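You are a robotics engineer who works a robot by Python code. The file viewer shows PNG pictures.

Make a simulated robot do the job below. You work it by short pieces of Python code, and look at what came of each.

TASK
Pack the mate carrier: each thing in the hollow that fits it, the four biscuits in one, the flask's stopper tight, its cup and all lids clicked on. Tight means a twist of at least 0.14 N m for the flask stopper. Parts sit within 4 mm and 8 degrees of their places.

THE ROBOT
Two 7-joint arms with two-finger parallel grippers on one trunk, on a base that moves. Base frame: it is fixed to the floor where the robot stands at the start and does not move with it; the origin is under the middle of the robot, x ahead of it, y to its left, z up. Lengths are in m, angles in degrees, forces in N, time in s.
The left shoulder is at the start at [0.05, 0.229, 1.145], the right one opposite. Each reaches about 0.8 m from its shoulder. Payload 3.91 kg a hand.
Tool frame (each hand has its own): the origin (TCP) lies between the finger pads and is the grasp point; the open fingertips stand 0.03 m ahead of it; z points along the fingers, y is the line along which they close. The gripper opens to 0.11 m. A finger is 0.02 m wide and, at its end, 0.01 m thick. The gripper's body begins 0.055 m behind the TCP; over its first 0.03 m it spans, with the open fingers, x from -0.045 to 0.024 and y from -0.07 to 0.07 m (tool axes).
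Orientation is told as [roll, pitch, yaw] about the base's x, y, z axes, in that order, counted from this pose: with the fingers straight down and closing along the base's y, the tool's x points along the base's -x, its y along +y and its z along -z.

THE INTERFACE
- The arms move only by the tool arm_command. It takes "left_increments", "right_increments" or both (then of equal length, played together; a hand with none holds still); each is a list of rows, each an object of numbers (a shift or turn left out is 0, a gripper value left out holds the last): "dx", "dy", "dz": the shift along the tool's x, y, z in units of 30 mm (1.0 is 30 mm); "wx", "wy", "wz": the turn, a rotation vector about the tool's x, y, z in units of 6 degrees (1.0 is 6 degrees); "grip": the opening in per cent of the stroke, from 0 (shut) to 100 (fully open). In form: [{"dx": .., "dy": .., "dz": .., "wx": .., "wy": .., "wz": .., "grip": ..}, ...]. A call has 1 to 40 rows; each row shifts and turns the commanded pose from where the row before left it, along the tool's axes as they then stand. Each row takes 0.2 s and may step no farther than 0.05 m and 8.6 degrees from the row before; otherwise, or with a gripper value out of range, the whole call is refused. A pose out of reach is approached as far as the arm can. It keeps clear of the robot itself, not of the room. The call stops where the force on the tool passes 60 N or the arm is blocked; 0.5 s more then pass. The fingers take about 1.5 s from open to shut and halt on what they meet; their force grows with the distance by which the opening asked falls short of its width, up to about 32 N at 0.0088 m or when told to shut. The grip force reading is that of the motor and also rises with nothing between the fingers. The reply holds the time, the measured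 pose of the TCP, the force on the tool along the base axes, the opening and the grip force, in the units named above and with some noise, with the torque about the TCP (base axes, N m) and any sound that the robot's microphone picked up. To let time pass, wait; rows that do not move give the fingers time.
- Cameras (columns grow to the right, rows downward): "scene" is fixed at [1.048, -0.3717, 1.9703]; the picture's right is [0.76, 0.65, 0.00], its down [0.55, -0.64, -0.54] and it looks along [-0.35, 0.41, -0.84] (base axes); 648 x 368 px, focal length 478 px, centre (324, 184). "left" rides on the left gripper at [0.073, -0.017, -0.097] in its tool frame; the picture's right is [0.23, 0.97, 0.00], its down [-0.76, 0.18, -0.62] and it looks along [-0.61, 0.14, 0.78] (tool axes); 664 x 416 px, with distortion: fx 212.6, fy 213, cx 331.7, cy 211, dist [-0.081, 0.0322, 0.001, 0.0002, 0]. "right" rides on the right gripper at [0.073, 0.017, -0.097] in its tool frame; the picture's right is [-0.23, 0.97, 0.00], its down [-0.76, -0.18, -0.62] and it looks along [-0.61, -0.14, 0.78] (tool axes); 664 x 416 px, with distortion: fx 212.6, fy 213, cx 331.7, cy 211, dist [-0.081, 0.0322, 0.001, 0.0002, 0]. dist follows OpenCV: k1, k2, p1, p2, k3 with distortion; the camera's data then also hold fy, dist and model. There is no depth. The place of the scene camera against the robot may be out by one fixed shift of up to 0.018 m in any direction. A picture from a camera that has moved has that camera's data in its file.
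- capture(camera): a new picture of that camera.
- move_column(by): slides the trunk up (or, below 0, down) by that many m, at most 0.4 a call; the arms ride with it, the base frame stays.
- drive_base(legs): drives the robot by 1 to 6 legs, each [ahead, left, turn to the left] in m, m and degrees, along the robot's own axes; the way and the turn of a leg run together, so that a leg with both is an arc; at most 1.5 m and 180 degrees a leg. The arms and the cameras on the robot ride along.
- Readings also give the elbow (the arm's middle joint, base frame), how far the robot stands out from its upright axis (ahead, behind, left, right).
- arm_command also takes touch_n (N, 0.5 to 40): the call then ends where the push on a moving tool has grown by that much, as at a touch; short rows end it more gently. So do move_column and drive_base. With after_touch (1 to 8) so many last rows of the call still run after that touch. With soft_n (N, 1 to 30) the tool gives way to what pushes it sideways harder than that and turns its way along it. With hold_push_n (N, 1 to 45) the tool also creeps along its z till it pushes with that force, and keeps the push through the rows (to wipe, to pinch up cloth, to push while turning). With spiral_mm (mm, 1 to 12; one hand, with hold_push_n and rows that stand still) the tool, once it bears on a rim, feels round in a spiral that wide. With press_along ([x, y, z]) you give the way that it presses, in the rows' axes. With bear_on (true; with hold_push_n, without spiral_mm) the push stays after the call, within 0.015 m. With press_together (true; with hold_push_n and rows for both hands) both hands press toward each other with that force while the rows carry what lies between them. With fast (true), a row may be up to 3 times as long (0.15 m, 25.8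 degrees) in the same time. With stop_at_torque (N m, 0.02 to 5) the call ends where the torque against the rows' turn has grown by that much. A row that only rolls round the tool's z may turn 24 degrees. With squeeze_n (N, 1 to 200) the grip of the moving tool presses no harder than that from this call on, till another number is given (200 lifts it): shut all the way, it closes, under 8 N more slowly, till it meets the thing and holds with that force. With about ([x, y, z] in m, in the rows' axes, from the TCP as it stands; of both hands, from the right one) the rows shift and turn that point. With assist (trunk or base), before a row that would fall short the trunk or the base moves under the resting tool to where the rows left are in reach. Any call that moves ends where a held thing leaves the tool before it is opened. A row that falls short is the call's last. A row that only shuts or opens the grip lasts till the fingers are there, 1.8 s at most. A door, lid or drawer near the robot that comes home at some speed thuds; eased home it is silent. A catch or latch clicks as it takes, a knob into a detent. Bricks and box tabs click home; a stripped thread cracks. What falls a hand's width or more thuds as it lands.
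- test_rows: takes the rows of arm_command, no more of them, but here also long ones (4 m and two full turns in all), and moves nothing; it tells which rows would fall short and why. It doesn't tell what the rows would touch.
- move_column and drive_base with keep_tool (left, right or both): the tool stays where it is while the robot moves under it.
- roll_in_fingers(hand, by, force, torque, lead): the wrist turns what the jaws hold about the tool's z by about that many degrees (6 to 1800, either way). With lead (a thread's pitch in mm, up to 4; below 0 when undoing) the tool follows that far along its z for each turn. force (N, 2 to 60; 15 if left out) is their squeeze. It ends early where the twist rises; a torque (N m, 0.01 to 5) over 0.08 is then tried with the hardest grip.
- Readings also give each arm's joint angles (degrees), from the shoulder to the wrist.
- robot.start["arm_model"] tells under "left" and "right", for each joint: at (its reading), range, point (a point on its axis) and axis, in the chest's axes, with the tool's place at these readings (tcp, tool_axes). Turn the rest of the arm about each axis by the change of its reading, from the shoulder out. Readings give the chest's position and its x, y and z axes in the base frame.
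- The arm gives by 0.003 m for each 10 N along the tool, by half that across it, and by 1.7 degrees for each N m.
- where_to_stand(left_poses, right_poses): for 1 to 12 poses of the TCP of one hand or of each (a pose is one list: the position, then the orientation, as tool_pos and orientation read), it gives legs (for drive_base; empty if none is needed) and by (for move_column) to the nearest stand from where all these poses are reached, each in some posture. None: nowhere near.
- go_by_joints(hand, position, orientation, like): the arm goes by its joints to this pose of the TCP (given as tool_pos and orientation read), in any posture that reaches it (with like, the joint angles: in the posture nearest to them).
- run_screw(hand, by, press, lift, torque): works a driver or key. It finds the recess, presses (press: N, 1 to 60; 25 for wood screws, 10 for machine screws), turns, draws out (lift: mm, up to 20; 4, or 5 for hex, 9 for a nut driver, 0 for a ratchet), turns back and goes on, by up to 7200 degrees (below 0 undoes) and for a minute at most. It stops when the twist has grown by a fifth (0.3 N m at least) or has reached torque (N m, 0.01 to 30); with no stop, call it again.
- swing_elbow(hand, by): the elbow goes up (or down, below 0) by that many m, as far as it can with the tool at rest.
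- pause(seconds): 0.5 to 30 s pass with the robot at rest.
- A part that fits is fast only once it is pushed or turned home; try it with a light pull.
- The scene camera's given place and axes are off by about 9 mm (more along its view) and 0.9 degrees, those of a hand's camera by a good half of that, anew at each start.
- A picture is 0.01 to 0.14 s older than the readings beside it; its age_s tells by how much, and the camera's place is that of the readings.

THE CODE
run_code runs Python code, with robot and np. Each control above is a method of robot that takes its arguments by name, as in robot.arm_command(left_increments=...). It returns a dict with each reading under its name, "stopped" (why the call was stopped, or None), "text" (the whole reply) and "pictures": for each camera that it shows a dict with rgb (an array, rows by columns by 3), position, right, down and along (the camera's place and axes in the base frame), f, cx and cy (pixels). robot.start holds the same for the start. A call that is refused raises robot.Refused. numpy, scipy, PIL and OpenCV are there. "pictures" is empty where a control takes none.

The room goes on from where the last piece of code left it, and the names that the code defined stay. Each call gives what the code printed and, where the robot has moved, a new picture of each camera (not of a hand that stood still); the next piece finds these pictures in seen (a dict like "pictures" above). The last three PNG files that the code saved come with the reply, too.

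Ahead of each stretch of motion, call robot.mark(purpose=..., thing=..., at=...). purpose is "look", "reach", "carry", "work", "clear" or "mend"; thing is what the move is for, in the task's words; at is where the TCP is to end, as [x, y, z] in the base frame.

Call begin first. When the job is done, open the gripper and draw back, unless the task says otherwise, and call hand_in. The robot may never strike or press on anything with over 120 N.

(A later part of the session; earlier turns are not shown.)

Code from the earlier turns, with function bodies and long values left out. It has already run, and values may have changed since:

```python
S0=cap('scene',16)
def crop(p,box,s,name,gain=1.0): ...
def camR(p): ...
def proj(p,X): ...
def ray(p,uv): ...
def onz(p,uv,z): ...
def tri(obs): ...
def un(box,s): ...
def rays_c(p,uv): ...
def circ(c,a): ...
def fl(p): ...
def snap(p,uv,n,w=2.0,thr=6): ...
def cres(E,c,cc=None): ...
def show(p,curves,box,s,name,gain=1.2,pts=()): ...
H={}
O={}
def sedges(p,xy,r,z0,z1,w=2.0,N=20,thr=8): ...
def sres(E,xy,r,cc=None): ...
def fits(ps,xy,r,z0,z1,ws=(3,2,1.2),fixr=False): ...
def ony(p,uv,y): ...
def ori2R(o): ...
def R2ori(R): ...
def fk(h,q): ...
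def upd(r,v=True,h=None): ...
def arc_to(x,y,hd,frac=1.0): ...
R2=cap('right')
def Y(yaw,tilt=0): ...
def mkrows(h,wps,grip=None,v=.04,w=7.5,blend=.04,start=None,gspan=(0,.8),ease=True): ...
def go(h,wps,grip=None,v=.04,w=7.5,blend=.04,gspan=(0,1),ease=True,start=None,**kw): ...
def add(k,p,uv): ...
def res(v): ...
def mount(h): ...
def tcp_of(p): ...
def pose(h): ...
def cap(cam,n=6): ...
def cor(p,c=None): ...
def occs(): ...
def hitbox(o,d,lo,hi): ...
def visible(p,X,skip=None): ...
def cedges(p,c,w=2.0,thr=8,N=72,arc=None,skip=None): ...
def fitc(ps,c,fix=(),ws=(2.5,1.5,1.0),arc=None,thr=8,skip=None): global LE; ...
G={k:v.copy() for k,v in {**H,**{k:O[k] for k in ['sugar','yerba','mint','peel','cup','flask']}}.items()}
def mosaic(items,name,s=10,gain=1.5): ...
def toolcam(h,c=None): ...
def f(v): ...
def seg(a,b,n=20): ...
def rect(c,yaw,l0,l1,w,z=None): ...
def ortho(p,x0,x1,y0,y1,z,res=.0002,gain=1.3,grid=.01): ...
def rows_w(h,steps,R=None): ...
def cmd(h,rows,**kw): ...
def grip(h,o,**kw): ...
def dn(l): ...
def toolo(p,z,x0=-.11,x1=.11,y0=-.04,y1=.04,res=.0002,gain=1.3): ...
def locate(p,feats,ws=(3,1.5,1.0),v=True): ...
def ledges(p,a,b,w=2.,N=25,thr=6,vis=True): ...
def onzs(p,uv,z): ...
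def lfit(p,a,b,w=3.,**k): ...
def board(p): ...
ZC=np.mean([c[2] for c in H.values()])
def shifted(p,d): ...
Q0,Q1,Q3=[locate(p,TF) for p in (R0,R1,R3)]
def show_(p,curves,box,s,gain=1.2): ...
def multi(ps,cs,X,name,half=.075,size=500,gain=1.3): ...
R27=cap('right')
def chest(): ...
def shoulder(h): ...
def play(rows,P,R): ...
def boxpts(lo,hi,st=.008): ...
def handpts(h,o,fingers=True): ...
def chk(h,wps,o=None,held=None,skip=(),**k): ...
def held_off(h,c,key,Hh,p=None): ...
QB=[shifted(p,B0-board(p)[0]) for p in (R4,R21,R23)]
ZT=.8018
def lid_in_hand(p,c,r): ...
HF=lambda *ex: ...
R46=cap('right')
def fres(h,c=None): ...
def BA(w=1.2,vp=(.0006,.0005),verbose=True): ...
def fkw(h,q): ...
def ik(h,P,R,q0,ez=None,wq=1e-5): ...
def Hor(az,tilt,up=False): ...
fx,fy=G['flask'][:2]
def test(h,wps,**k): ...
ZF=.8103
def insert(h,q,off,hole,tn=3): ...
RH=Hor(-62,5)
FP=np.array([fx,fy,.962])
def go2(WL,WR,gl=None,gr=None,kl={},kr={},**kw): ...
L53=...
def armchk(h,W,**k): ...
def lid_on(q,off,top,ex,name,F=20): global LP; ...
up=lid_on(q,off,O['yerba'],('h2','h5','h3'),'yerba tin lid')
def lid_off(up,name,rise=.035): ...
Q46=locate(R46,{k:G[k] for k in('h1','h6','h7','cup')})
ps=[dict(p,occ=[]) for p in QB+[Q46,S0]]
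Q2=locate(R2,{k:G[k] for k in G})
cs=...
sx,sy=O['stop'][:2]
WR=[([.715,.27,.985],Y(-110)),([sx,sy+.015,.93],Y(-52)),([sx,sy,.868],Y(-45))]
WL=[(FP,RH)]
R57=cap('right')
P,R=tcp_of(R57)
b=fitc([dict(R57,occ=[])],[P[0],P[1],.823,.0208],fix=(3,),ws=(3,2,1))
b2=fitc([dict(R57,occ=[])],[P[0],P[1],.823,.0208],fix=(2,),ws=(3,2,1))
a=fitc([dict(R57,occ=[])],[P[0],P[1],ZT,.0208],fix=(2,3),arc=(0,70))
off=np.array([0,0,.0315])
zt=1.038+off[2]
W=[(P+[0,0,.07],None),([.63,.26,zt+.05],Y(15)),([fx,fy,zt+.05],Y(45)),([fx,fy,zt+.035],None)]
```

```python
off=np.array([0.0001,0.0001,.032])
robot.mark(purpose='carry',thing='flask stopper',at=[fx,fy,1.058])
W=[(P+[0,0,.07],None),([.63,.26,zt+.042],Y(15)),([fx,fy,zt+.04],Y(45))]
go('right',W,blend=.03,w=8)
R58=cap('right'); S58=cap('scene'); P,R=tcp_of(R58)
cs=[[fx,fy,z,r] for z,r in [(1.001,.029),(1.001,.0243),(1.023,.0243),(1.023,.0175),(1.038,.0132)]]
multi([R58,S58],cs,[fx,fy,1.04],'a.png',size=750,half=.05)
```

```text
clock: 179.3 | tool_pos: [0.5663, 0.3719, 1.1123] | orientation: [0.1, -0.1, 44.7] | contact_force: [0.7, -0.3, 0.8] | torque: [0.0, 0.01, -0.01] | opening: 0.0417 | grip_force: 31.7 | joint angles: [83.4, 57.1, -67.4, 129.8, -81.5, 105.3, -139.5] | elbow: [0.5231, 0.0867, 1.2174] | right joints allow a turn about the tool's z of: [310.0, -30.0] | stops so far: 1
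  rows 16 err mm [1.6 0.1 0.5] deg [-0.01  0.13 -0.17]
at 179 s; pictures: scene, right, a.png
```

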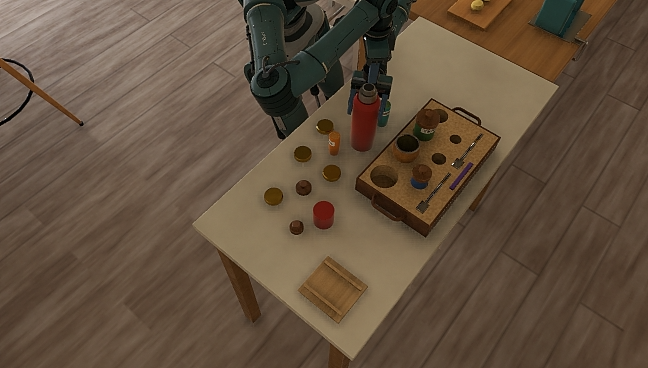

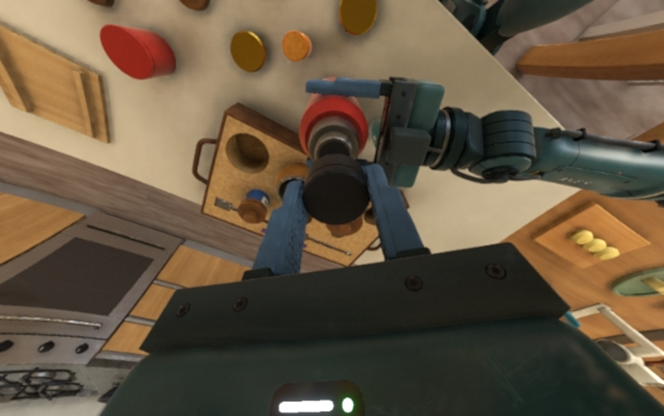

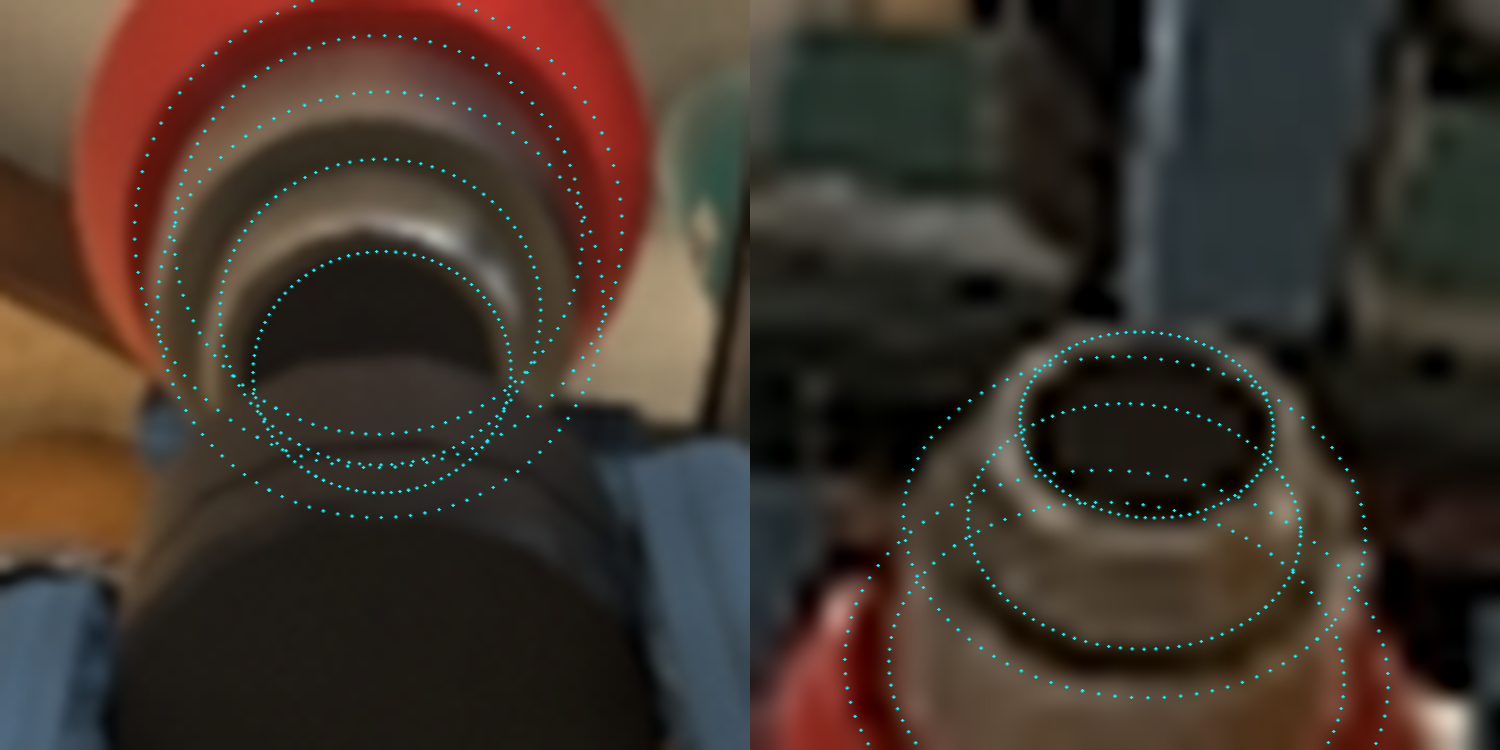

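```python
q=locate(R58,{k:G[k] for k in('h1','peel','cup')}); P,R=tcp_of(q)
m=fitc([dict(q,occ=[])],[fx,fy-.0015,1.0382,.0132],fix=(2,),arc=(0,75),ws=(2,1),thr=4); print(m,P)
m2=fitc([dict(q,occ=[])],m[0],fix=(2,3),arc=(0,75),ws=(1,),thr=4); print(m2)
print(fitc([S58],G['flask'],fix=(2,),skip='flask',ws=(1.5,1)),fitc([S0],G['flask'],fix=(2,),skip='flask',ws=(1.5,1)))
print(fitc([dict(q,occ=[])],[*m[0][:2],1.001,.029],fix=(2,),arc=(0,100),ws=(2,1)))
print(fitc([dict(q,occ=[])],[*m[0][:2],1.024,.021],fix=(2,),arc=(0,80),ws=(2,1)))
cs=[[*m[0][:2],z,r] for z,r in [(1.001,.029),(1.001,.0243),(1.023,.0175),(1.0382,m[0][3])]]
multi([q],cs,[fx,fy,1.03],'a.png',size=750,half=.05)
```

```text
located by {'h1': 60, 'peel': 54, 'cup': 26} shift mm [-1.75  0.93  0.82] tcp [0.5653 0.3717 1.1108] [ 0.09  0.1  44.86] res 0.31
(array([0.5644, 0.3688, 1.0382, 0.0138]), 0.12, 54) [0.5653 0.3717 1.1108]
(array([0.5642, 0.3689, 1.0382, 0.0138]), 0.13, 55)
(array([0.5665, 0.3694, 1.0382, 0.013 ]), 0.07, 69) (array([0.5655, 0.3706, 1.0382, 0.0135]), 0.12, 72)
(array([0.5651, 0.3707, 1.001 , 0.0289]), 0.06, 69)
(array([0.565 , 0.3708, 1.024 , 0.0224]), 0.06, 67)
at 179 s; pictures: a.png
```

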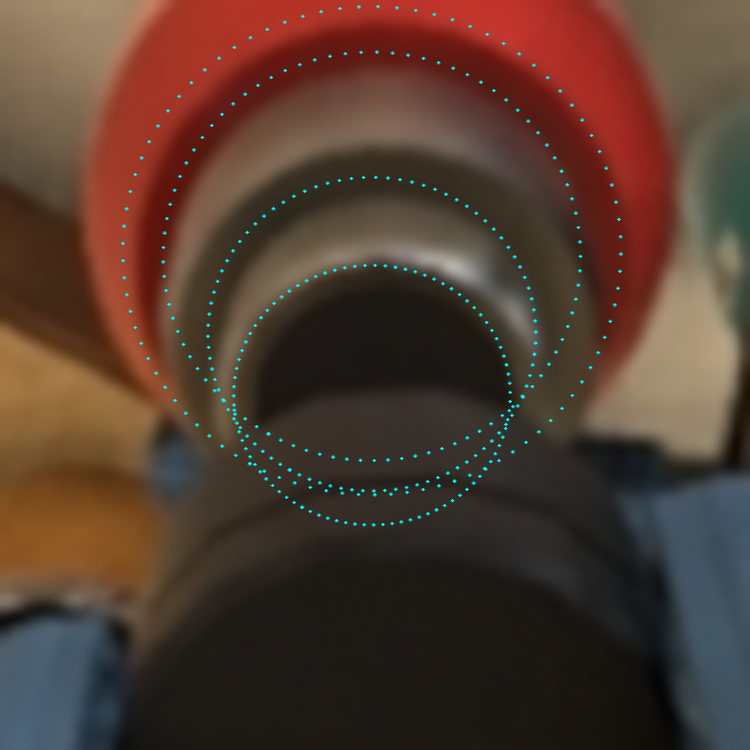

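```python
def flask_rel(p,z=1.001):
    P,R=tcp_of(p); m=fitc([dict(p,occ=[])],[P[0],P[1],z,.0289],fix=(2,3),arc=(0,65),ws=(3,2,1)); print('shoulder',m,(m[0][:3]-P)*1000); return m[0][:3]-P
P,R=pose('right')
go('right',[(P+[-.0001,-.001,-.032],Y(45))],v=.015)
R59=cap('right'); d=flask_rel(R59)
if np.abs(d[:2]).max()<.002:
    r=cmd('right',rows_w('right',[[d[0]*.6,d[1]*.6,-.003],[d[0]*.4,d[1]*.4,-.002]]+dn([1.5]+[1]*4+[1.5]*4+[1]*10)),touch_n=3)
    R60=cap('right'); d=flask_rel(R60); print('depth',(tcp_of(R60)[0][2]-off[2]-1.0382)*1000)
    multi([R59,R60,cap('scene')],[],[fx,fy,1.03],'a.png',size=520,half=.05)
```

```text
clock: 180.6 | tool_pos: [0.5665, 0.3699, 1.0789] | orientation: [0.1, -0.1, 44.7] | contact_force: [0.6, 0.2, -0.6] | torque: [0.01, 0.0, 0.0] | opening: 0.0417 | grip_force: 31.6 | joint angles: [79.1, 58.3, -69.6, 131.0, -86.9, 102.0, -140.5] | elbow: [0.5182, 0.0796, 1.2051] | right joints allow a turn about the tool's z of: [310.0, -30.0] | stops so far: 1
  rows 5 err mm [-0.3 -0.5  0.6] deg [ 0.11  0.06 -0.13]
shoulder (array([0.5663, 0.3697, 1.001 , 0.0289]), 0.12, 72) [ -0.3601   0.4606 -77.5036]
clock: 183.1 | tool_pos: [0.566, 0.3721, 1.0653] | orientation: [0.1, -0.1, 44.7] | contact_force: [-0.5, 0.3, 0.0] | torque: [-0.01, -0.01, 0.0] | opening: 0.0417 | grip_force: 31.6 | joint angles: [77.4, 58.5, -70.6, 131.5, -89.1, 100.7, -140.6] | elbow: [0.5152, 0.0824, 1.1977] | right joints allow a turn about the tool's z of: [310.0, -30.0] | stops so far: 1 | stopped in row 10 (right hand): the force on the tool changed by as much as was asked; the commanded pose now lies on the row's line, as far along as the tool got
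  cam-tcp [0.5659 0.3694 1.0652] [ 0.2   0.04 44.78]
shoulder (array([0.5662, 0.3699, 1.001 , 0.0289]), 0.12, 72) [  0.2756   0.5345 -64.1927]
depth -5.007257483200744
at 183 s; pictures: scene, right, a.png
```

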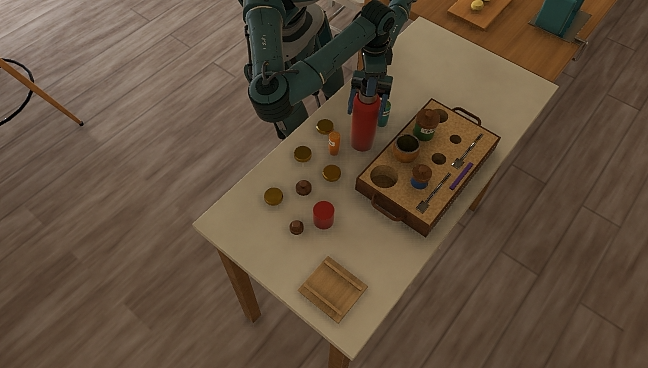

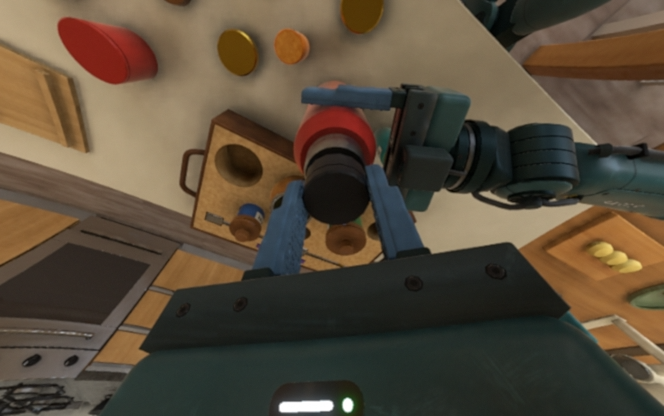

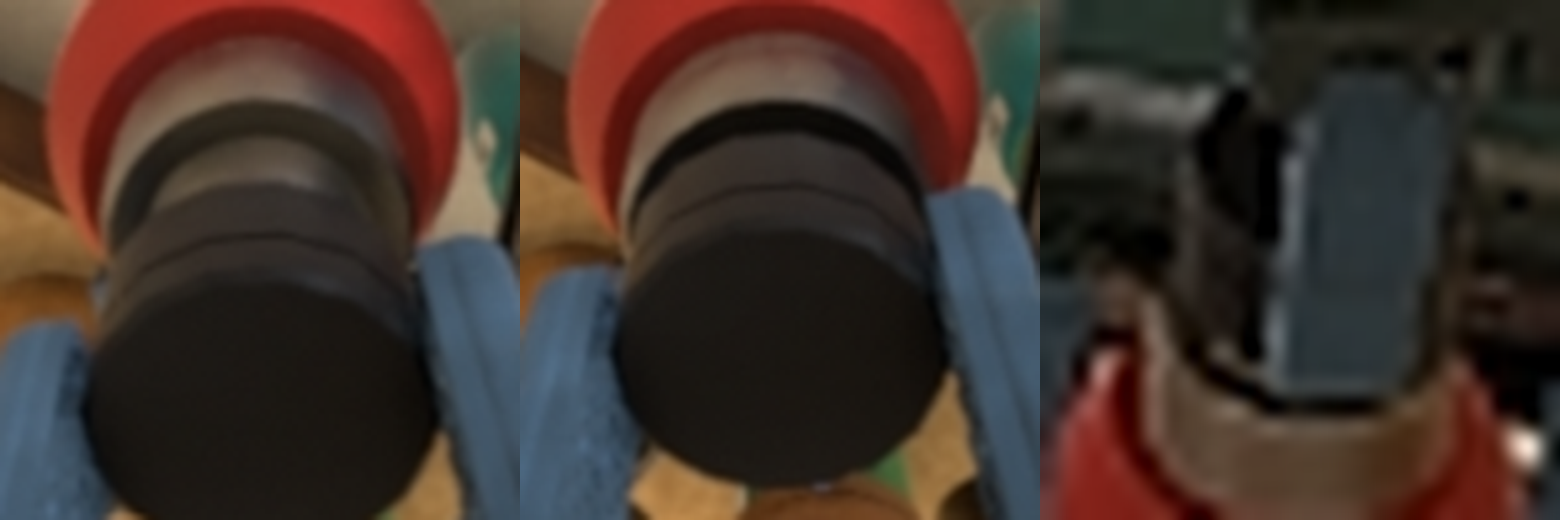

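```python
robot.mark(purpose='work',thing='flask stopper',at=[fx,fy,1.06])
r=cmd('right',[{},{'wz':1}]+[{'wz':2}]*14+[{'wz':1}],hold_push_n=4,stop_at_torque=.15)
print(r['left_contact_force'],r['left_torque'])
R61=cap('right'); d=flask_rel(R61); print('depth',(tcp_of(R61)[0][2]-off[2]-1.0382)*1000)
multi([R60,R61,cap('scene')],[],[fx,fy,1.03],'a.png',size=520,half=.05)
```

```text
clock: 187.0 | tool_pos: [0.5657, 0.3723, 1.063] | orientation: [0.0, 0.0, -135.4] | contact_force: [2.1, 1.9, 2.5] | torque: [0.04, 0.01, 0.07] | opening: 0.0417 | grip_force: 32.6 | joint angles: [73.8, 57.7, -67.2, 131.6, -90.6, 102.4, 39.8] | elbow: [0.5169, 0.0824, 1.1876] | right joints allow a turn about the tool's z of: [130.0, -210.0] | stops so far: 1
  cam-tcp [0.5659 0.3703 1.0627] [   0.15    0.16 -135.41]
[-2.2, -0.9, 0.7] [0.12, -0.12, -0.01]
shoulder (array([0.5654, 0.3699, 1.001 , 0.0289]), 0.0, 38) [ -0.4429  -0.4192 -61.6508]
depth -7.549235918788089
at 187 s; pictures: scene, right, a.png
```

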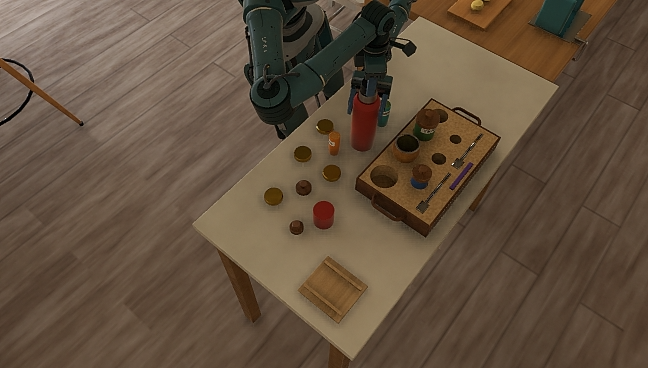

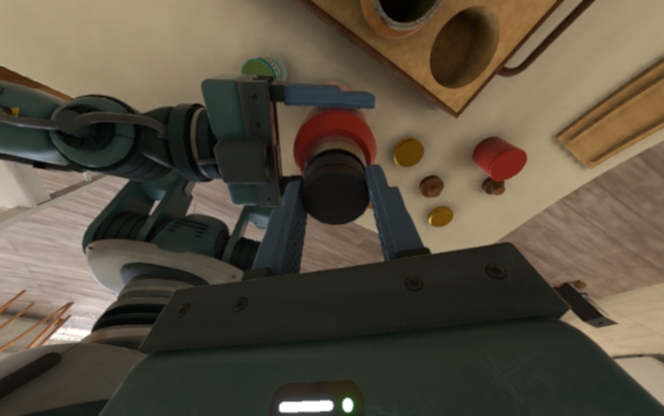

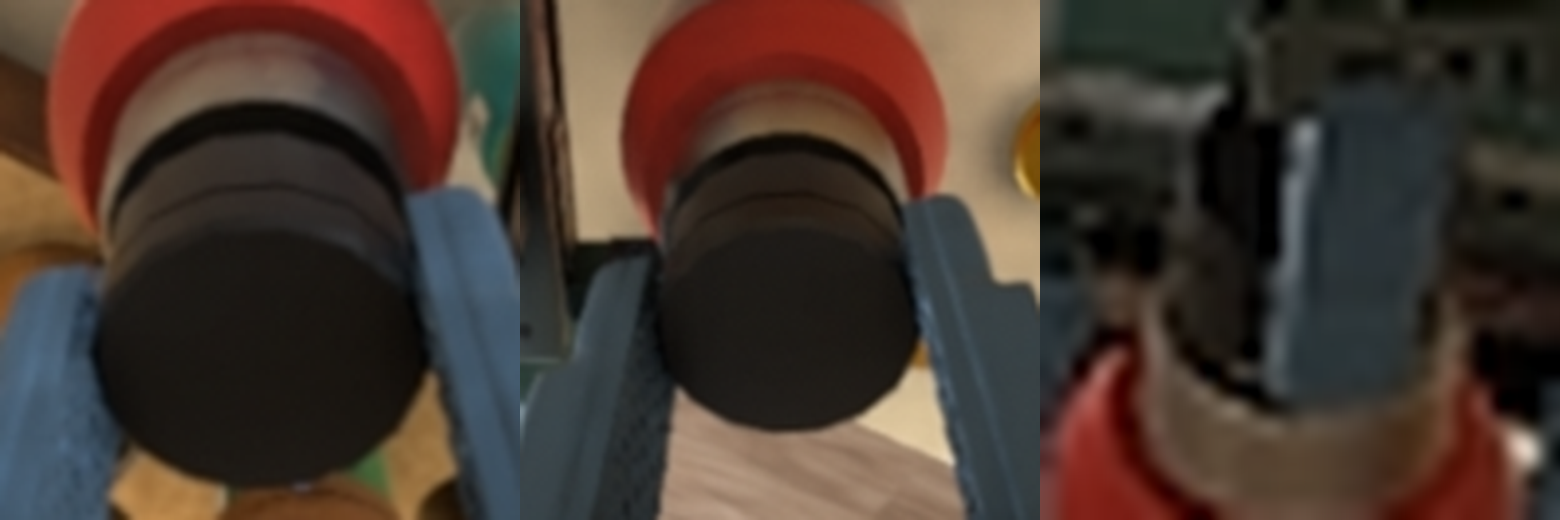

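```python
rw=rows_w('right',[[.0004,.0004,0]]); rw[0]['wz']=.5
rows=rw+[{'wz':5/6}]*23
print(robot.test_rows(right_increments=rows)['text'])
r=cmd('right',rows,hold_push_n=4,stop_at_torque=.14)
print(r['left_contact_force'],r['left_torque'])
R62=cap('right'); d=flask_rel(R62); print('depth',(tcp_of(R62)[0][2]-off[2]-1.0382)*1000)
```

```text
every row is in reach
clock: 192.3 | tool_pos: [0.5668, 0.3704, 1.0616] | orientation: [0.1, -0.1, 106.9] | contact_force: [-0.8, -0.4, 3.8] | torque: [-0.01, -0.03, 0.05] | opening: 0.0417 | grip_force: 31.7 | joint angles: [71.3, 57.2, -64.7, 131.4, -91.3, 103.7, 157.1] | elbow: [0.5177, 0.0832, 1.1815] | right joints allow a turn about the tool's z of: [10.0, -330.0] | stops so far: 1
  cam-tcp [0.5666 0.3709 1.061 ] [  0.2    0.07 107.03]
[-0.4, 0.1, 0.4] [-0.01, -0.01, -0.04]
shoulder (array([0.5663, 0.3715, 1.001 , 0.0289]), 0.11, 72) [ -0.2187   0.6212 -60.0483]
depth -9.151685099516582
at 192 s; pictures: scene, right
```

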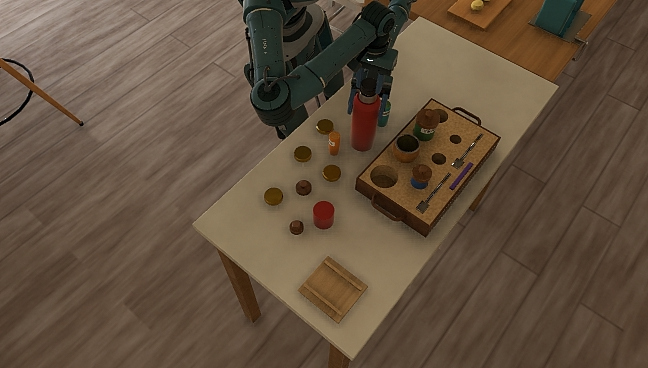

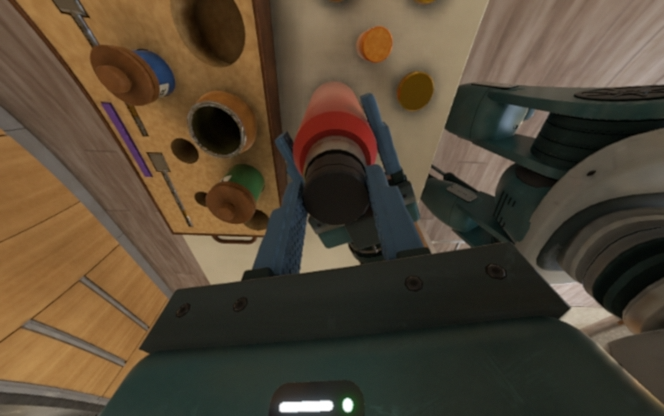

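```python
rw=rows_w('right',[[0,0,.0015]])
r=cmd('right',rw+[{'grip':48.}]+[{'wz':-2}]+[{'wz':-3.9}]*10+[{'wz':-2},{'wz':-1}])
p=cap('right'); P,R=tcp_of(p)
b=fitc([dict(p,occ=[])],[P[0],P[1],P[2]-.0095,.0208],fix=(3,),ws=(2,1),arc=(180,90)); print(b,R.T@(b[0][:3]-P)); d=flask_rel(p)
multi([p],[b[0]],[fx,fy,1.03],'a.png',size=520,half=.05)
```

```text
clock: 196.0 | tool_pos: [0.5666, 0.3704, 1.062] | orientation: [0.0, 0.0, 10.9] | contact_force: [0.9, 0.2, -0.4] | torque: [0.03, 0.01, 0.01] | opening: 0.0527 | grip_force: 0.1 | joint angles: [72.2, 57.5, -65.6, 131.5, -91.0, 103.2, -106.8] | elbow: [0.514, 0.0826, 1.1842] | right joints allow a turn about the tool's z of: [280.0, -60.0] | stops so far: 1
  cam-tcp [0.5668 0.372  1.0624] [-0.01  0.09 10.88]
(array([0.5681, 0.3723, 1.0505, 0.0208]), 0.25, 58) [-0.0014  0.      0.0118]
shoulder (array([0.5673, 0.3721, 1.001 , 0.0289]), 0.1, 66) [  0.4666   0.0484 -61.3843]
at 196 s; pictures: scene, right, a.png
```

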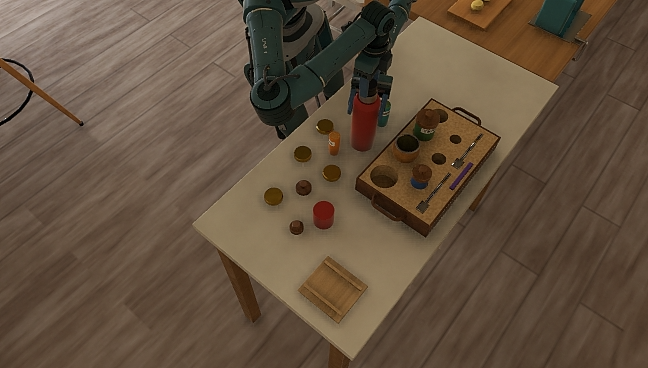

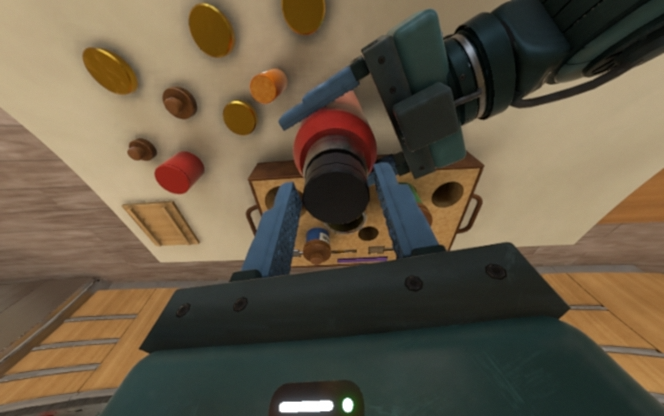

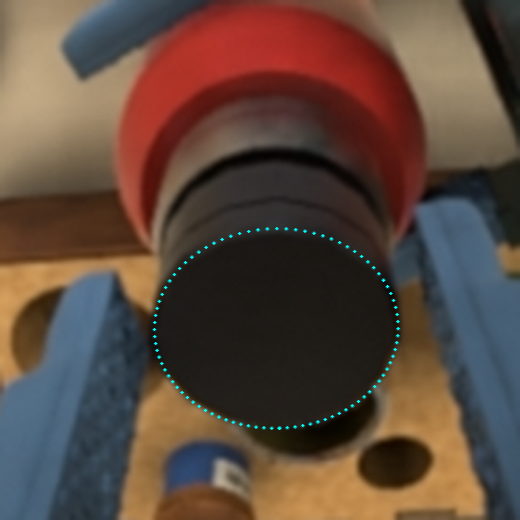

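```python
r=cmd('right',rows_w('right',[[.0007,.0001,-.001]])+[{'grip':0}])
r=cmd('right',[{'wz':.5}]+[{'wz':1}]*39,hold_push_n=4,stop_at_torque=.17)
print(r['left_contact_force'],r['left_torque'])
R63=cap('right'); d=flask_rel(R63); print('depth',(tcp_of(R63)[0][2]-off[2]-1.0382)*1000)
```

```text
clock: 197.3 | tool_pos: [0.5674, 0.3724, 1.0619] | orientation: [0.0, 0.0, 10.9] | contact_force: [0.6, -0.5, -0.5] | torque: [-0.01, 0.0, -0.01] | opening: 0.0418 | grip_force: 31.5 | joint angles: [72.1, 57.4, -65.8, 131.4, -91.3, 103.1, -106.8] | elbow: [0.514, 0.0826, 1.1842] | right joints allow a turn about the tool's z of: [280.0, -60.0] | stops so far: 1
  cam-tcp [0.5657 0.371  1.0598] [-0.04  0.09 10.98]
clock: 205.7 | tool_pos: [0.5675, 0.3716, 1.058] | orientation: [0.1, -0.2, 134.0] | contact_force: [-3.5, 0.1, 3.8] | torque: [0.0, 0.1, 0.03] | opening: 0.0418 | grip_force: 31.5 | joint angles: [66.8, 56.0, -60.3, 131.3, -92.8, 105.9, 129.8] | elbow: [0.515, 0.0875, 1.1653] | right joints allow a turn about the tool's z of: [40.0, -300.0] | stops so far: 1
  cam-tcp [0.5676 0.3731 1.0573] [  0.12  -0.14 134.07]
[2.0, -0.3, -0.1] [0.0, 0.1, -0.04]
shoulder (array([0.5678, 0.3728, 1.001 , 0.0289]), 0.01, 72) [  0.2328  -0.2348 -56.3389]
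depth -12.861073727821637
at 206 s; pictures: scene, right
```

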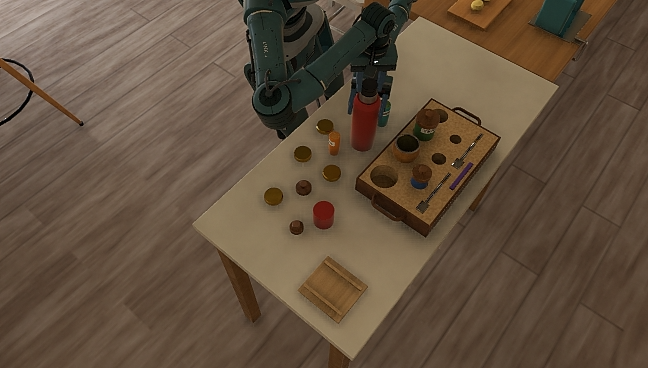

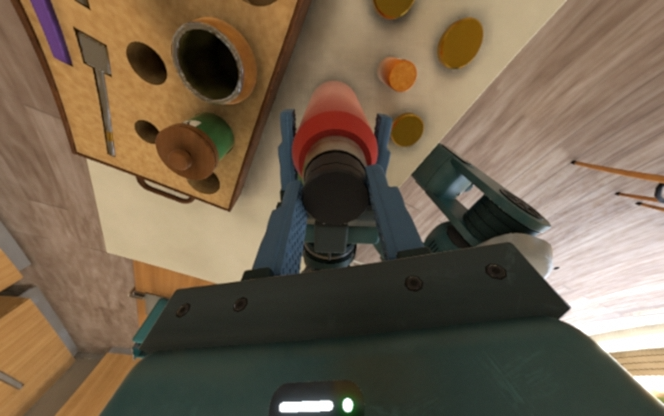

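```python
rw=rows_w('right',[[-.0005,0,0]]); rw[0]['wz']=.5
r=cmd('right',rw+[{'wz':4/6}]*8,hold_push_n=4,stop_at_torque=.2)
print(r['left_contact_force'],r['left_torque'])
```

```text
clock: 207.9 | tool_pos: [0.5671, 0.3715, 1.0575] | orientation: [0.0, -0.3, 99.0] | contact_force: [-1.9, 1.6, 3.4] | torque: [0.03, 0.03, 0.02] | opening: 0.0418 | grip_force: 31.7 | joint angles: [65.8, 55.9, -59.3, 131.6, -93.3, 106.3, 164.8] | elbow: [0.5154, 0.0893, 1.1644] | right joints allow a turn about the tool's z of: [0.0, -330.0] | stops so far: 1
  cam-tcp [0.5658 0.3716 1.057 ] [ 0.07 -0.14 99.02]
[0.5, -0.9, 0.1] [0.04, 0.02, 0.0]
at 208 s; pictures: scene, right
```

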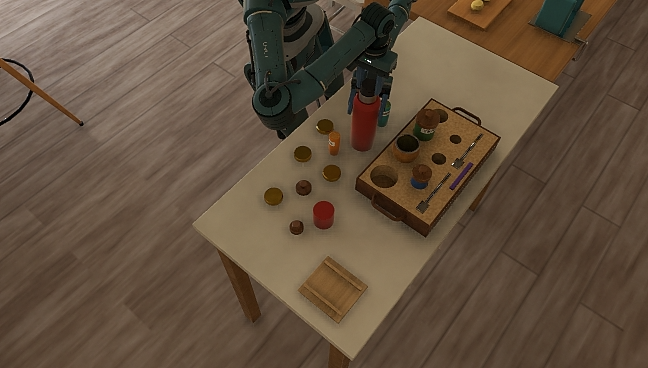

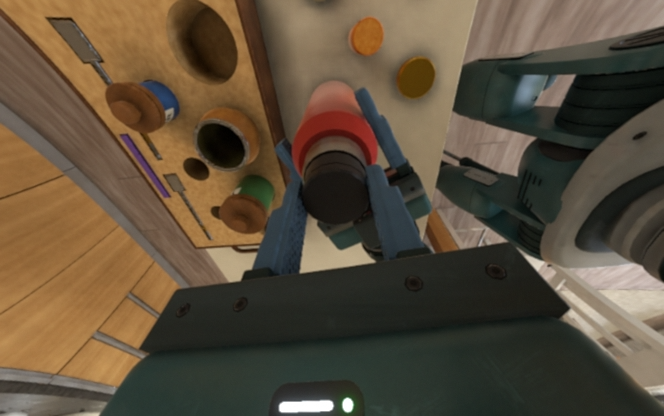

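```python
rw=rows_w('right',[[-.0003,.0002,.0012]])
r=cmd('right',rw+[{'grip':48.}]+[{'wz':-2}]+[{'wz':-3.9}]*8+[{'wz':-2},{'wz':-1}])
p=cap('right'); P,R=tcp_of(p)
b=fitc([dict(p,occ=[])],[P[0],P[1],P[2]-.0095,.0208],fix=(3,),ws=(2,1),arc=(180,90)); print(b,R.T@(b[0][:3]-P)); d=flask_rel(p)
if np.abs(d[:2]).max()<.002:
    r=cmd('right',(rows_w('right',[[d[0],d[1],0]]) if np.abs(d[:2]).max()>.0006 else [])+[{'grip':0}])
    r=cmd('right',[{'wz':.5}]+[{'wz':5/6}]*39,hold_push_n=4,stop_at_torque=.19)
    print(r['left_contact_force'],r['left_torque'])
    R64=cap('right'); d=flask_rel(R64); print('depth',(tcp_of(R64)[0][2]-off[2]-1.0382)*1000)
    multi([p,R64,cap('scene')],[],[fx,fy,1.03],'a.png',size=520,half=.05)
```

```text
clock: 211.2 | tool_pos: [0.567, 0.3712, 1.0578] | orientation: [0.0, 0.1, -43.7] | contact_force: [0.1, -0.5, 0.1] | torque: [-0.01, 0.02, 0.0] | opening: 0.0531 | grip_force: 0.0 | joint angles: [72.0, 57.6, -66.1, 131.6, -91.5, 102.6, -52.4] | elbow: [0.5159, 0.081, 1.1833] | right joints allow a turn about the tool's z of: [220.0, -120.0] | stops so far: 1
  cam-tcp [0.5669 0.3716 1.0575] [  0.09   0.13 -43.56]
(array([0.5671, 0.3711, 1.0469, 0.0208]), 0.13, 69) [-0.0006 -0.0002  0.0106]
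shoulder (array([0.5671, 0.3715, 1.001 , 0.0289]), 0.1, 50) [  0.2136  -0.1176 -56.5098]
clock: 212.1 | tool_pos: [0.5667, 0.372, 1.0571] | orientation: [-0.1, 0.0, -44.0] | contact_force: [0.0, 0.4, -0.7] | mean force: [0.29, 0.1, 0.2] | torque: [0.01, 0.02, 0.03] | opening: 0.042 | grip_force: 31.5 | joint angles: [72.0, 57.6, -66.1, 131.6, -91.5, 102.6, -52.0] | elbow: [0.5159, 0.081, 1.1833] | right joints allow a turn about the tool's z of: [220.0, -120.0] | stops so far: 1
  cam-tcp [0.5658 0.372  1.0573] [  0.02   0.17 -44.01]
clock: 219.3 | tool_pos: [0.5662, 0.3725, 1.056] | orientation: [0.1, 0.2, 161.2] | contact_force: [0.7, -0.3, -0.4] | torque: [0.02, 0.0, -0.14] | opening: 0.042 | grip_force: 31.7 | joint angles: [68.3, 56.5, -62.4, 131.7, -92.9, 104.8, 103.0] | elbow: [0.5141, 0.0844, 1.173] | right joints allow a turn about the tool's z of: [70.0, -270.0] | stops so far: 1 | stopped in row 32 (right hand): the torque grew by the amount asked; the commanded pose is now the measured one
  cam-tcp [0.5662 0.3711 1.055 ] [  0.08   0.18 161.15]
[-1.3, -0.2, 0.5] [0.01, -0.04, 0.13]
shoulder (array([0.5662, 0.3712, 1.001 , 0.0289]), 0.12, 72) [ -0.0211   0.033  -53.9507]
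depth -15.249317987176436
at 219 s; pictures: scene, right, a.png
```

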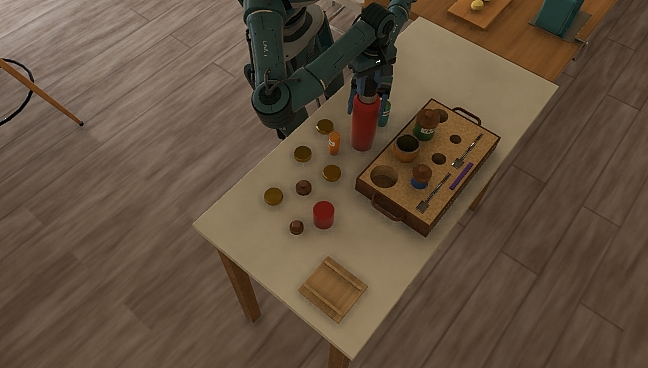

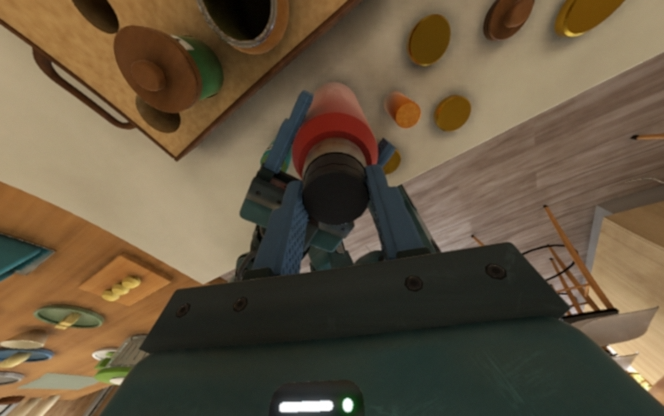

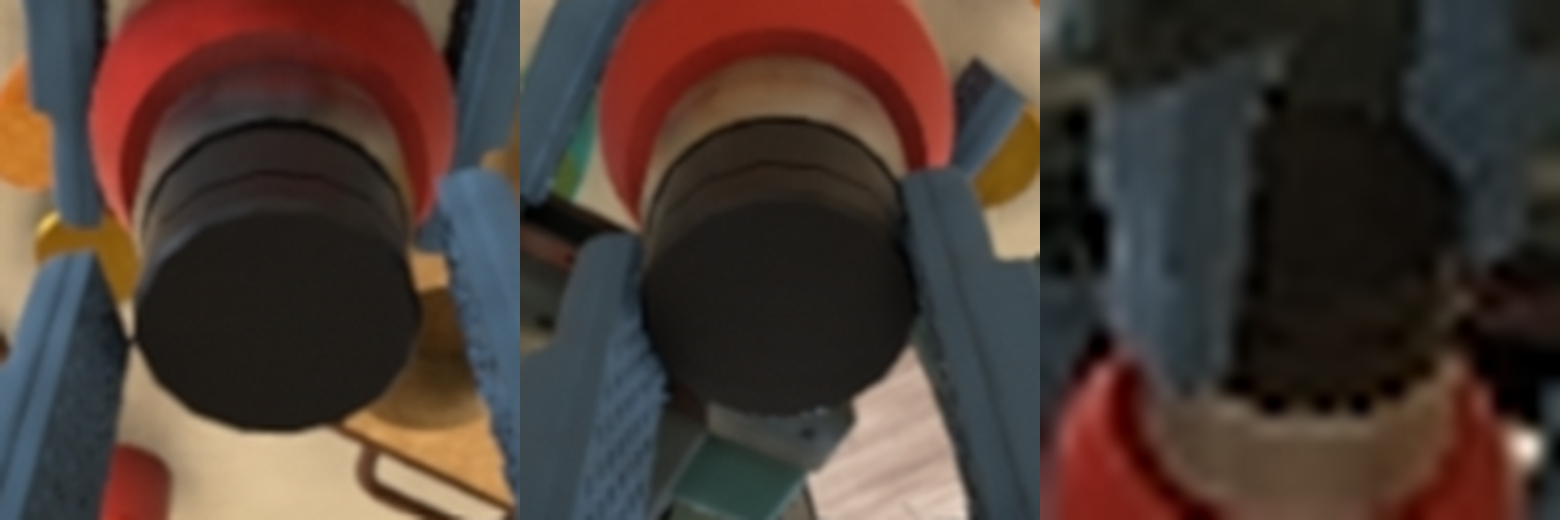

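```python
for i in range(6):
    r=cmd('right',[{'wz':1/6}]*2+[{}]*2); print(r['left_torque'])
    tq=(r['right_torque'][2]-r['left_torque'][2])/2
    if tq>.22 or 'heard' in r['text']: break
```

```text
clock: 220.1 | tool_pos: [0.5662, 0.3724, 1.056] | orientation: [0.0, 0.0, 159.8] | contact_force: [-0.8, 0.0, 0.3] | mean force: [-0.2, -0.14, -0.01] | torque: [-0.03, 0.01, 0.21] | opening: 0.042 | grip_force: 31.5 | joint angles: [71.5, 57.4, -66.1, 131.7, -92.1, 102.8, 104.4] | elbow: [0.5179, 0.0832, 1.1824] | right joints allow a turn about the tool's z of: [60.0, -270.0] | stops so far: 1
  cam-tcp [0.5666 0.3715 1.0569] [  0.09   0.14 159.75]
[-0.02, 0.02, -0.2]
clock: 221.1 | tool_pos: [0.5661, 0.3724, 1.056] | orientation: [0.1, 0.1, 158.1] | contact_force: [0.5, 0.5, 0.1] | mean force: [0.25, 0.23, 0.03] | torque: [-0.01, 0.01, 0.24] | opening: 0.042 | grip_force: 32.0 | joint angles: [71.4, 57.4, -66.0, 131.7, -92.1, 102.9, 106.1] | elbow: [0.5141, 0.0825, 1.1807] | right joints allow a turn about the tool's z of: [60.0, -280.0] | stops so far: 1
  cam-tcp [0.5648 0.371  1.0554] [  0.23   0.12 158.27]
[0.01, 0.0, -0.17]
clock: 222.0 | tool_pos: [0.5661, 0.3724, 1.0559] | orientation: [0.0, 0.1, 156.0] | contact_force: [-0.1, -0.5, 0.2] | mean force: [0.25, -0.16, 0.07] | torque: [0.01, 0.0, 0.28] | opening: 0.042 | grip_force: 31.3 | joint angles: [71.4, 57.4, -65.9, 131.7, -92.1, 102.9, 108.2] | elbow: [0.5141, 0.0825, 1.1807] | right joints allow a turn about the tool's z of: [60.0, -280.0] | stops so far: 1
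  cam-tcp [0.5652 0.3714 1.0551] [  0.12   0.08 156.07]
[0.0, 0.01, -0.22]
at 222 s; pictures: scene, right
```

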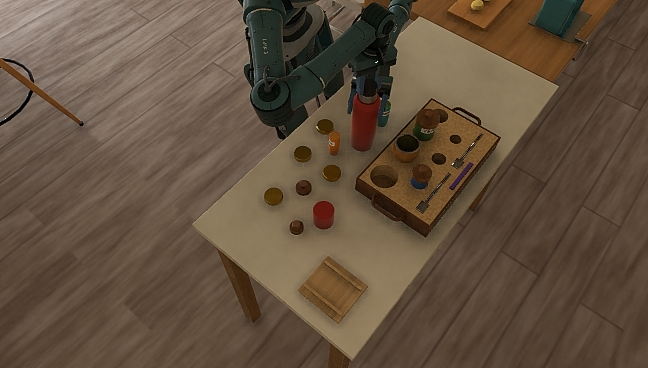

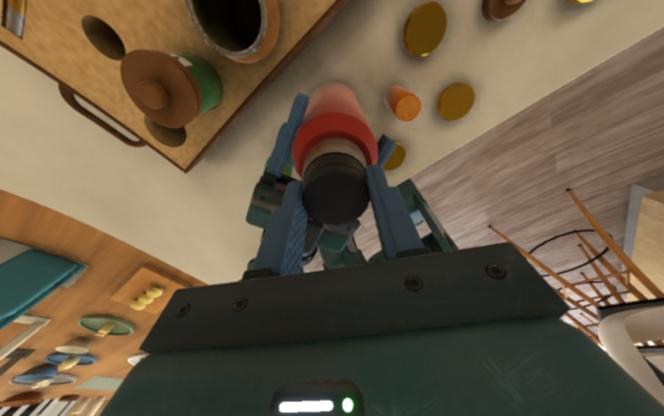

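```python
WL=[(FP-.09*RH[:,2]+[0,0,.004],RH),([.52,.74,1.03],Hor(-35,25))]
robot.mark(purpose='clear',thing='flask',at=[.52,.74,1.03])
r=grip('left',.11); print(r['right_torque'],r['right_contact_force'])
if chk('left',WL,o=.11) and test('left',WL):
    r=go('left',WL,v=.035); print(r['right_torque'],r['right_contact_force'])
R65=cap('right'); S65=cap('scene'); P,R=tcp_of(R65); d=flask_rel(R65)
off=R.T@np.r_[d[:2],ZT-P[2]]; print(off)
hx,hy=H['h1'][:2]; zt=ZC+off[2]; O.pop('flask')
W=[(P+[0,0,.075],None),([.635,.293,zt+.025],None),([hx,hy,zt+.025],None),([hx,hy,zt+.009],None)]
print(chk('right',W,held=(.037,off[2]),blend=.025),test('right',W))
multi([S65,R65],[np.r_[P+R@off,.0366]],P+R@off,'b.png',size=700,half=.06)
```

```text
clock: 223.0 | tool_pos: [0.5658, 0.3719, 0.9614] | orientation: [0.3, -85.1, -62.4] | contact_force: [0.2, 0.3, 0.3] | mean force: [0.01, -0.09, -0.11] | torque: [0.0, -0.03, 0.0] | opening: 0.1104 | grip_force: 0.1 | joint angles: [35.7, 11.1, -82.6, 98.1, -12.9, -10.6, 49.9] | elbow: [0.3654, 0.817, 0.9813] | left joints allow a turn about the tool's z of: [320.0, -160.0] | stops so far: 1
  cam-tcp [0.5664 0.3709 0.9612] [  1.14 -85.05 -63.18]
[0.01, 0.0, 0.03] [0.2, 0.2, 0.5]
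reach 0.241..0.426 {'mint': 23, 'flask': 16}
13 every row is in reach
clock: 226.2 | tool_pos: [0.5212, 0.7395, 1.0308] | orientation: [-0.4, -65.0, -34.9] | contact_force: [-0.1, -0.3, 0.1] | torque: [-0.02, -0.03, -0.03] | opening: 0.1104 | grip_force: 0.1 | joint angles: [46.9, 81.8, -77.2, 140.4, 15.3, -16.9, 52.3] | elbow: [0.1799, 1.0478, 1.1946] | left joints allow a turn about the tool's z of: [270.0, -210.0] | stops so far: 1
  rows 14 err mm [ 1.5 -0.7  0.3] deg [-0.13  0.05 -0.35]
[0.0, 0.0, 0.0] [-1.0, 0.0, -0.7]
shoulder (array([0.5658, 0.3712, 1.001 , 0.0289]), 0.0, 72) [ -0.0672  -0.0741 -53.7231]
[-0.0004 -0.0009  0.2529]
reach 0.285..0.424 {'peel': 31, 'gourd': 24, 'sugar': 32, 'carrier': 7}
9 every row is in reach
True True
at 226 s; pictures: scene, left, b.png
```

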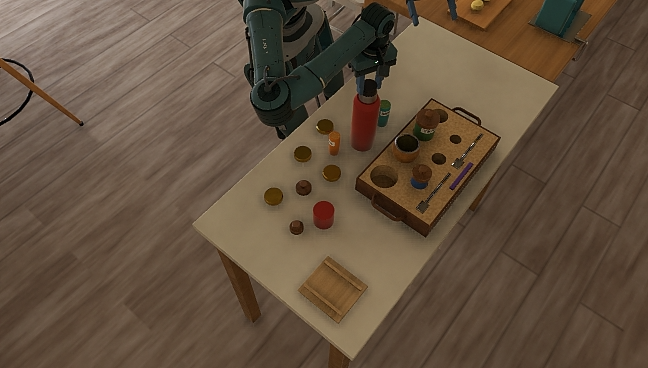

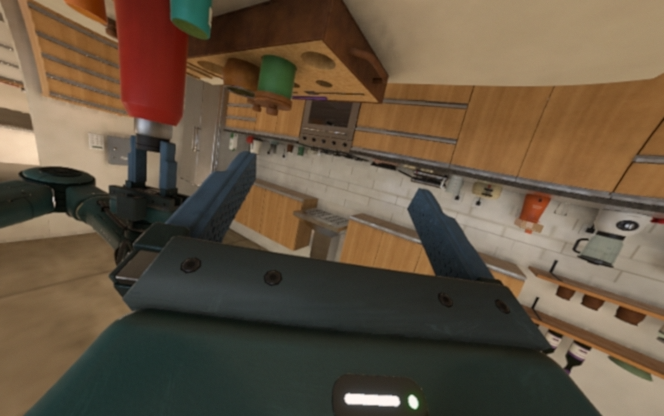

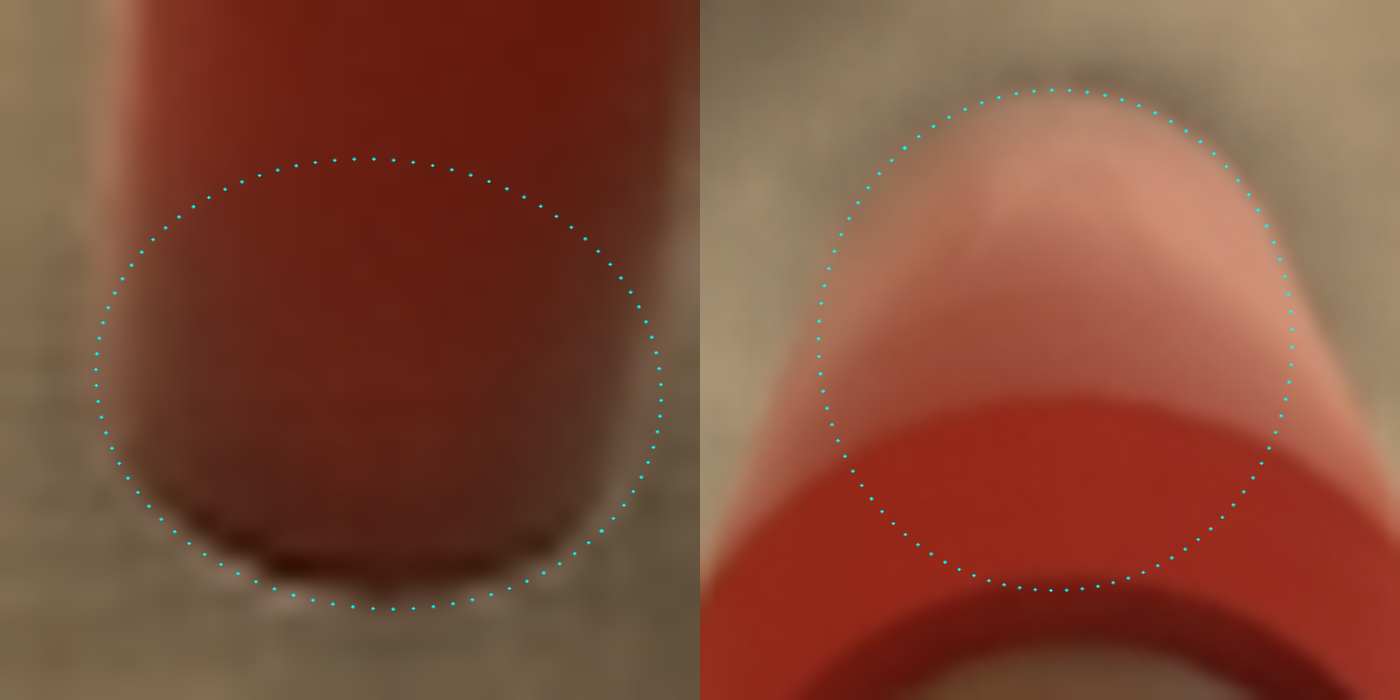

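```python
robot.mark(purpose='carry',thing='flask',at=[hx,hy,ZF+off[2]])
go('right',W,blend=.025,v=.025)
R66=cap('right'); S66=cap('scene'); q=locate(R66,{k:G[k] for k in('h6','h7','h4','cup','peel','mint')}); P,R=tcp_of(q); b=P+R@off; print(b,H['h1'])
multi([S66,q],[np.r_[b,.0366],H['h1']],b,'b.png',size=700,half=.06)
print(fitc([dict(S66,occ=[])],np.r_[b,.0355],fix=(2,3),arc=(0,70),ws=(1.2,1)), fitc([dict(S65,occ=[])],[fx,fy,ZT,.0355],fix=(2,3),arc=(0,70),ws=(1.2,1)),fitc([dict(S0,occ=[])],[fx,fy,ZT,.0355],fix=(2,3),arc=(0,70),ws=(1.2,1)))
mosaic([(R65,(280,70,390,230)),(R66,(280,70,390,230))],'a.png',6,1.2)
```

```text
clock: 229.2 | tool_pos: [0.7086, 0.2805, 1.1224] | orientation: [0.3, 0.1, 155.7] | contact_force: [1.2, 0.4, -4.3] | torque: [0.0, 0.02, -0.01] | opening: 0.042 | grip_force: 32.0 | joint angles: [88.1, 61.0, -72.6, 99.6, -88.5, 105.8, 75.1] | elbow: [0.5094, 0.0688, 1.2342] | right joints allow a turn about the tool's z of: [90.0, -240.0] | stops so far: 1
  rows 13 err mm [ 0.6 -1.5  1.3] deg 
located by {'h6': 60, 'h7': 60, 'h4': 13, 'cup': 51} shift mm [-1.14 -0.13 -0.57] tcp [0.7078 0.2798 1.122 ] [  0.17   0.18 155.69] res 0.31
[0.7082 0.2798 0.8691] [0.7084 0.2814 0.8594 0.0382]
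(array([0.709 , 0.2786, 0.8691, 0.0355]), 0.12, 72) (array([0.5645, 0.3714, 0.8018, 0.0355]), 0.11, 69) (array([0.5653, 0.3708, 0.8018, 0.0355]), 0.12, 72)
at 229 s; pictures: scene, right, b.png, a.png
```

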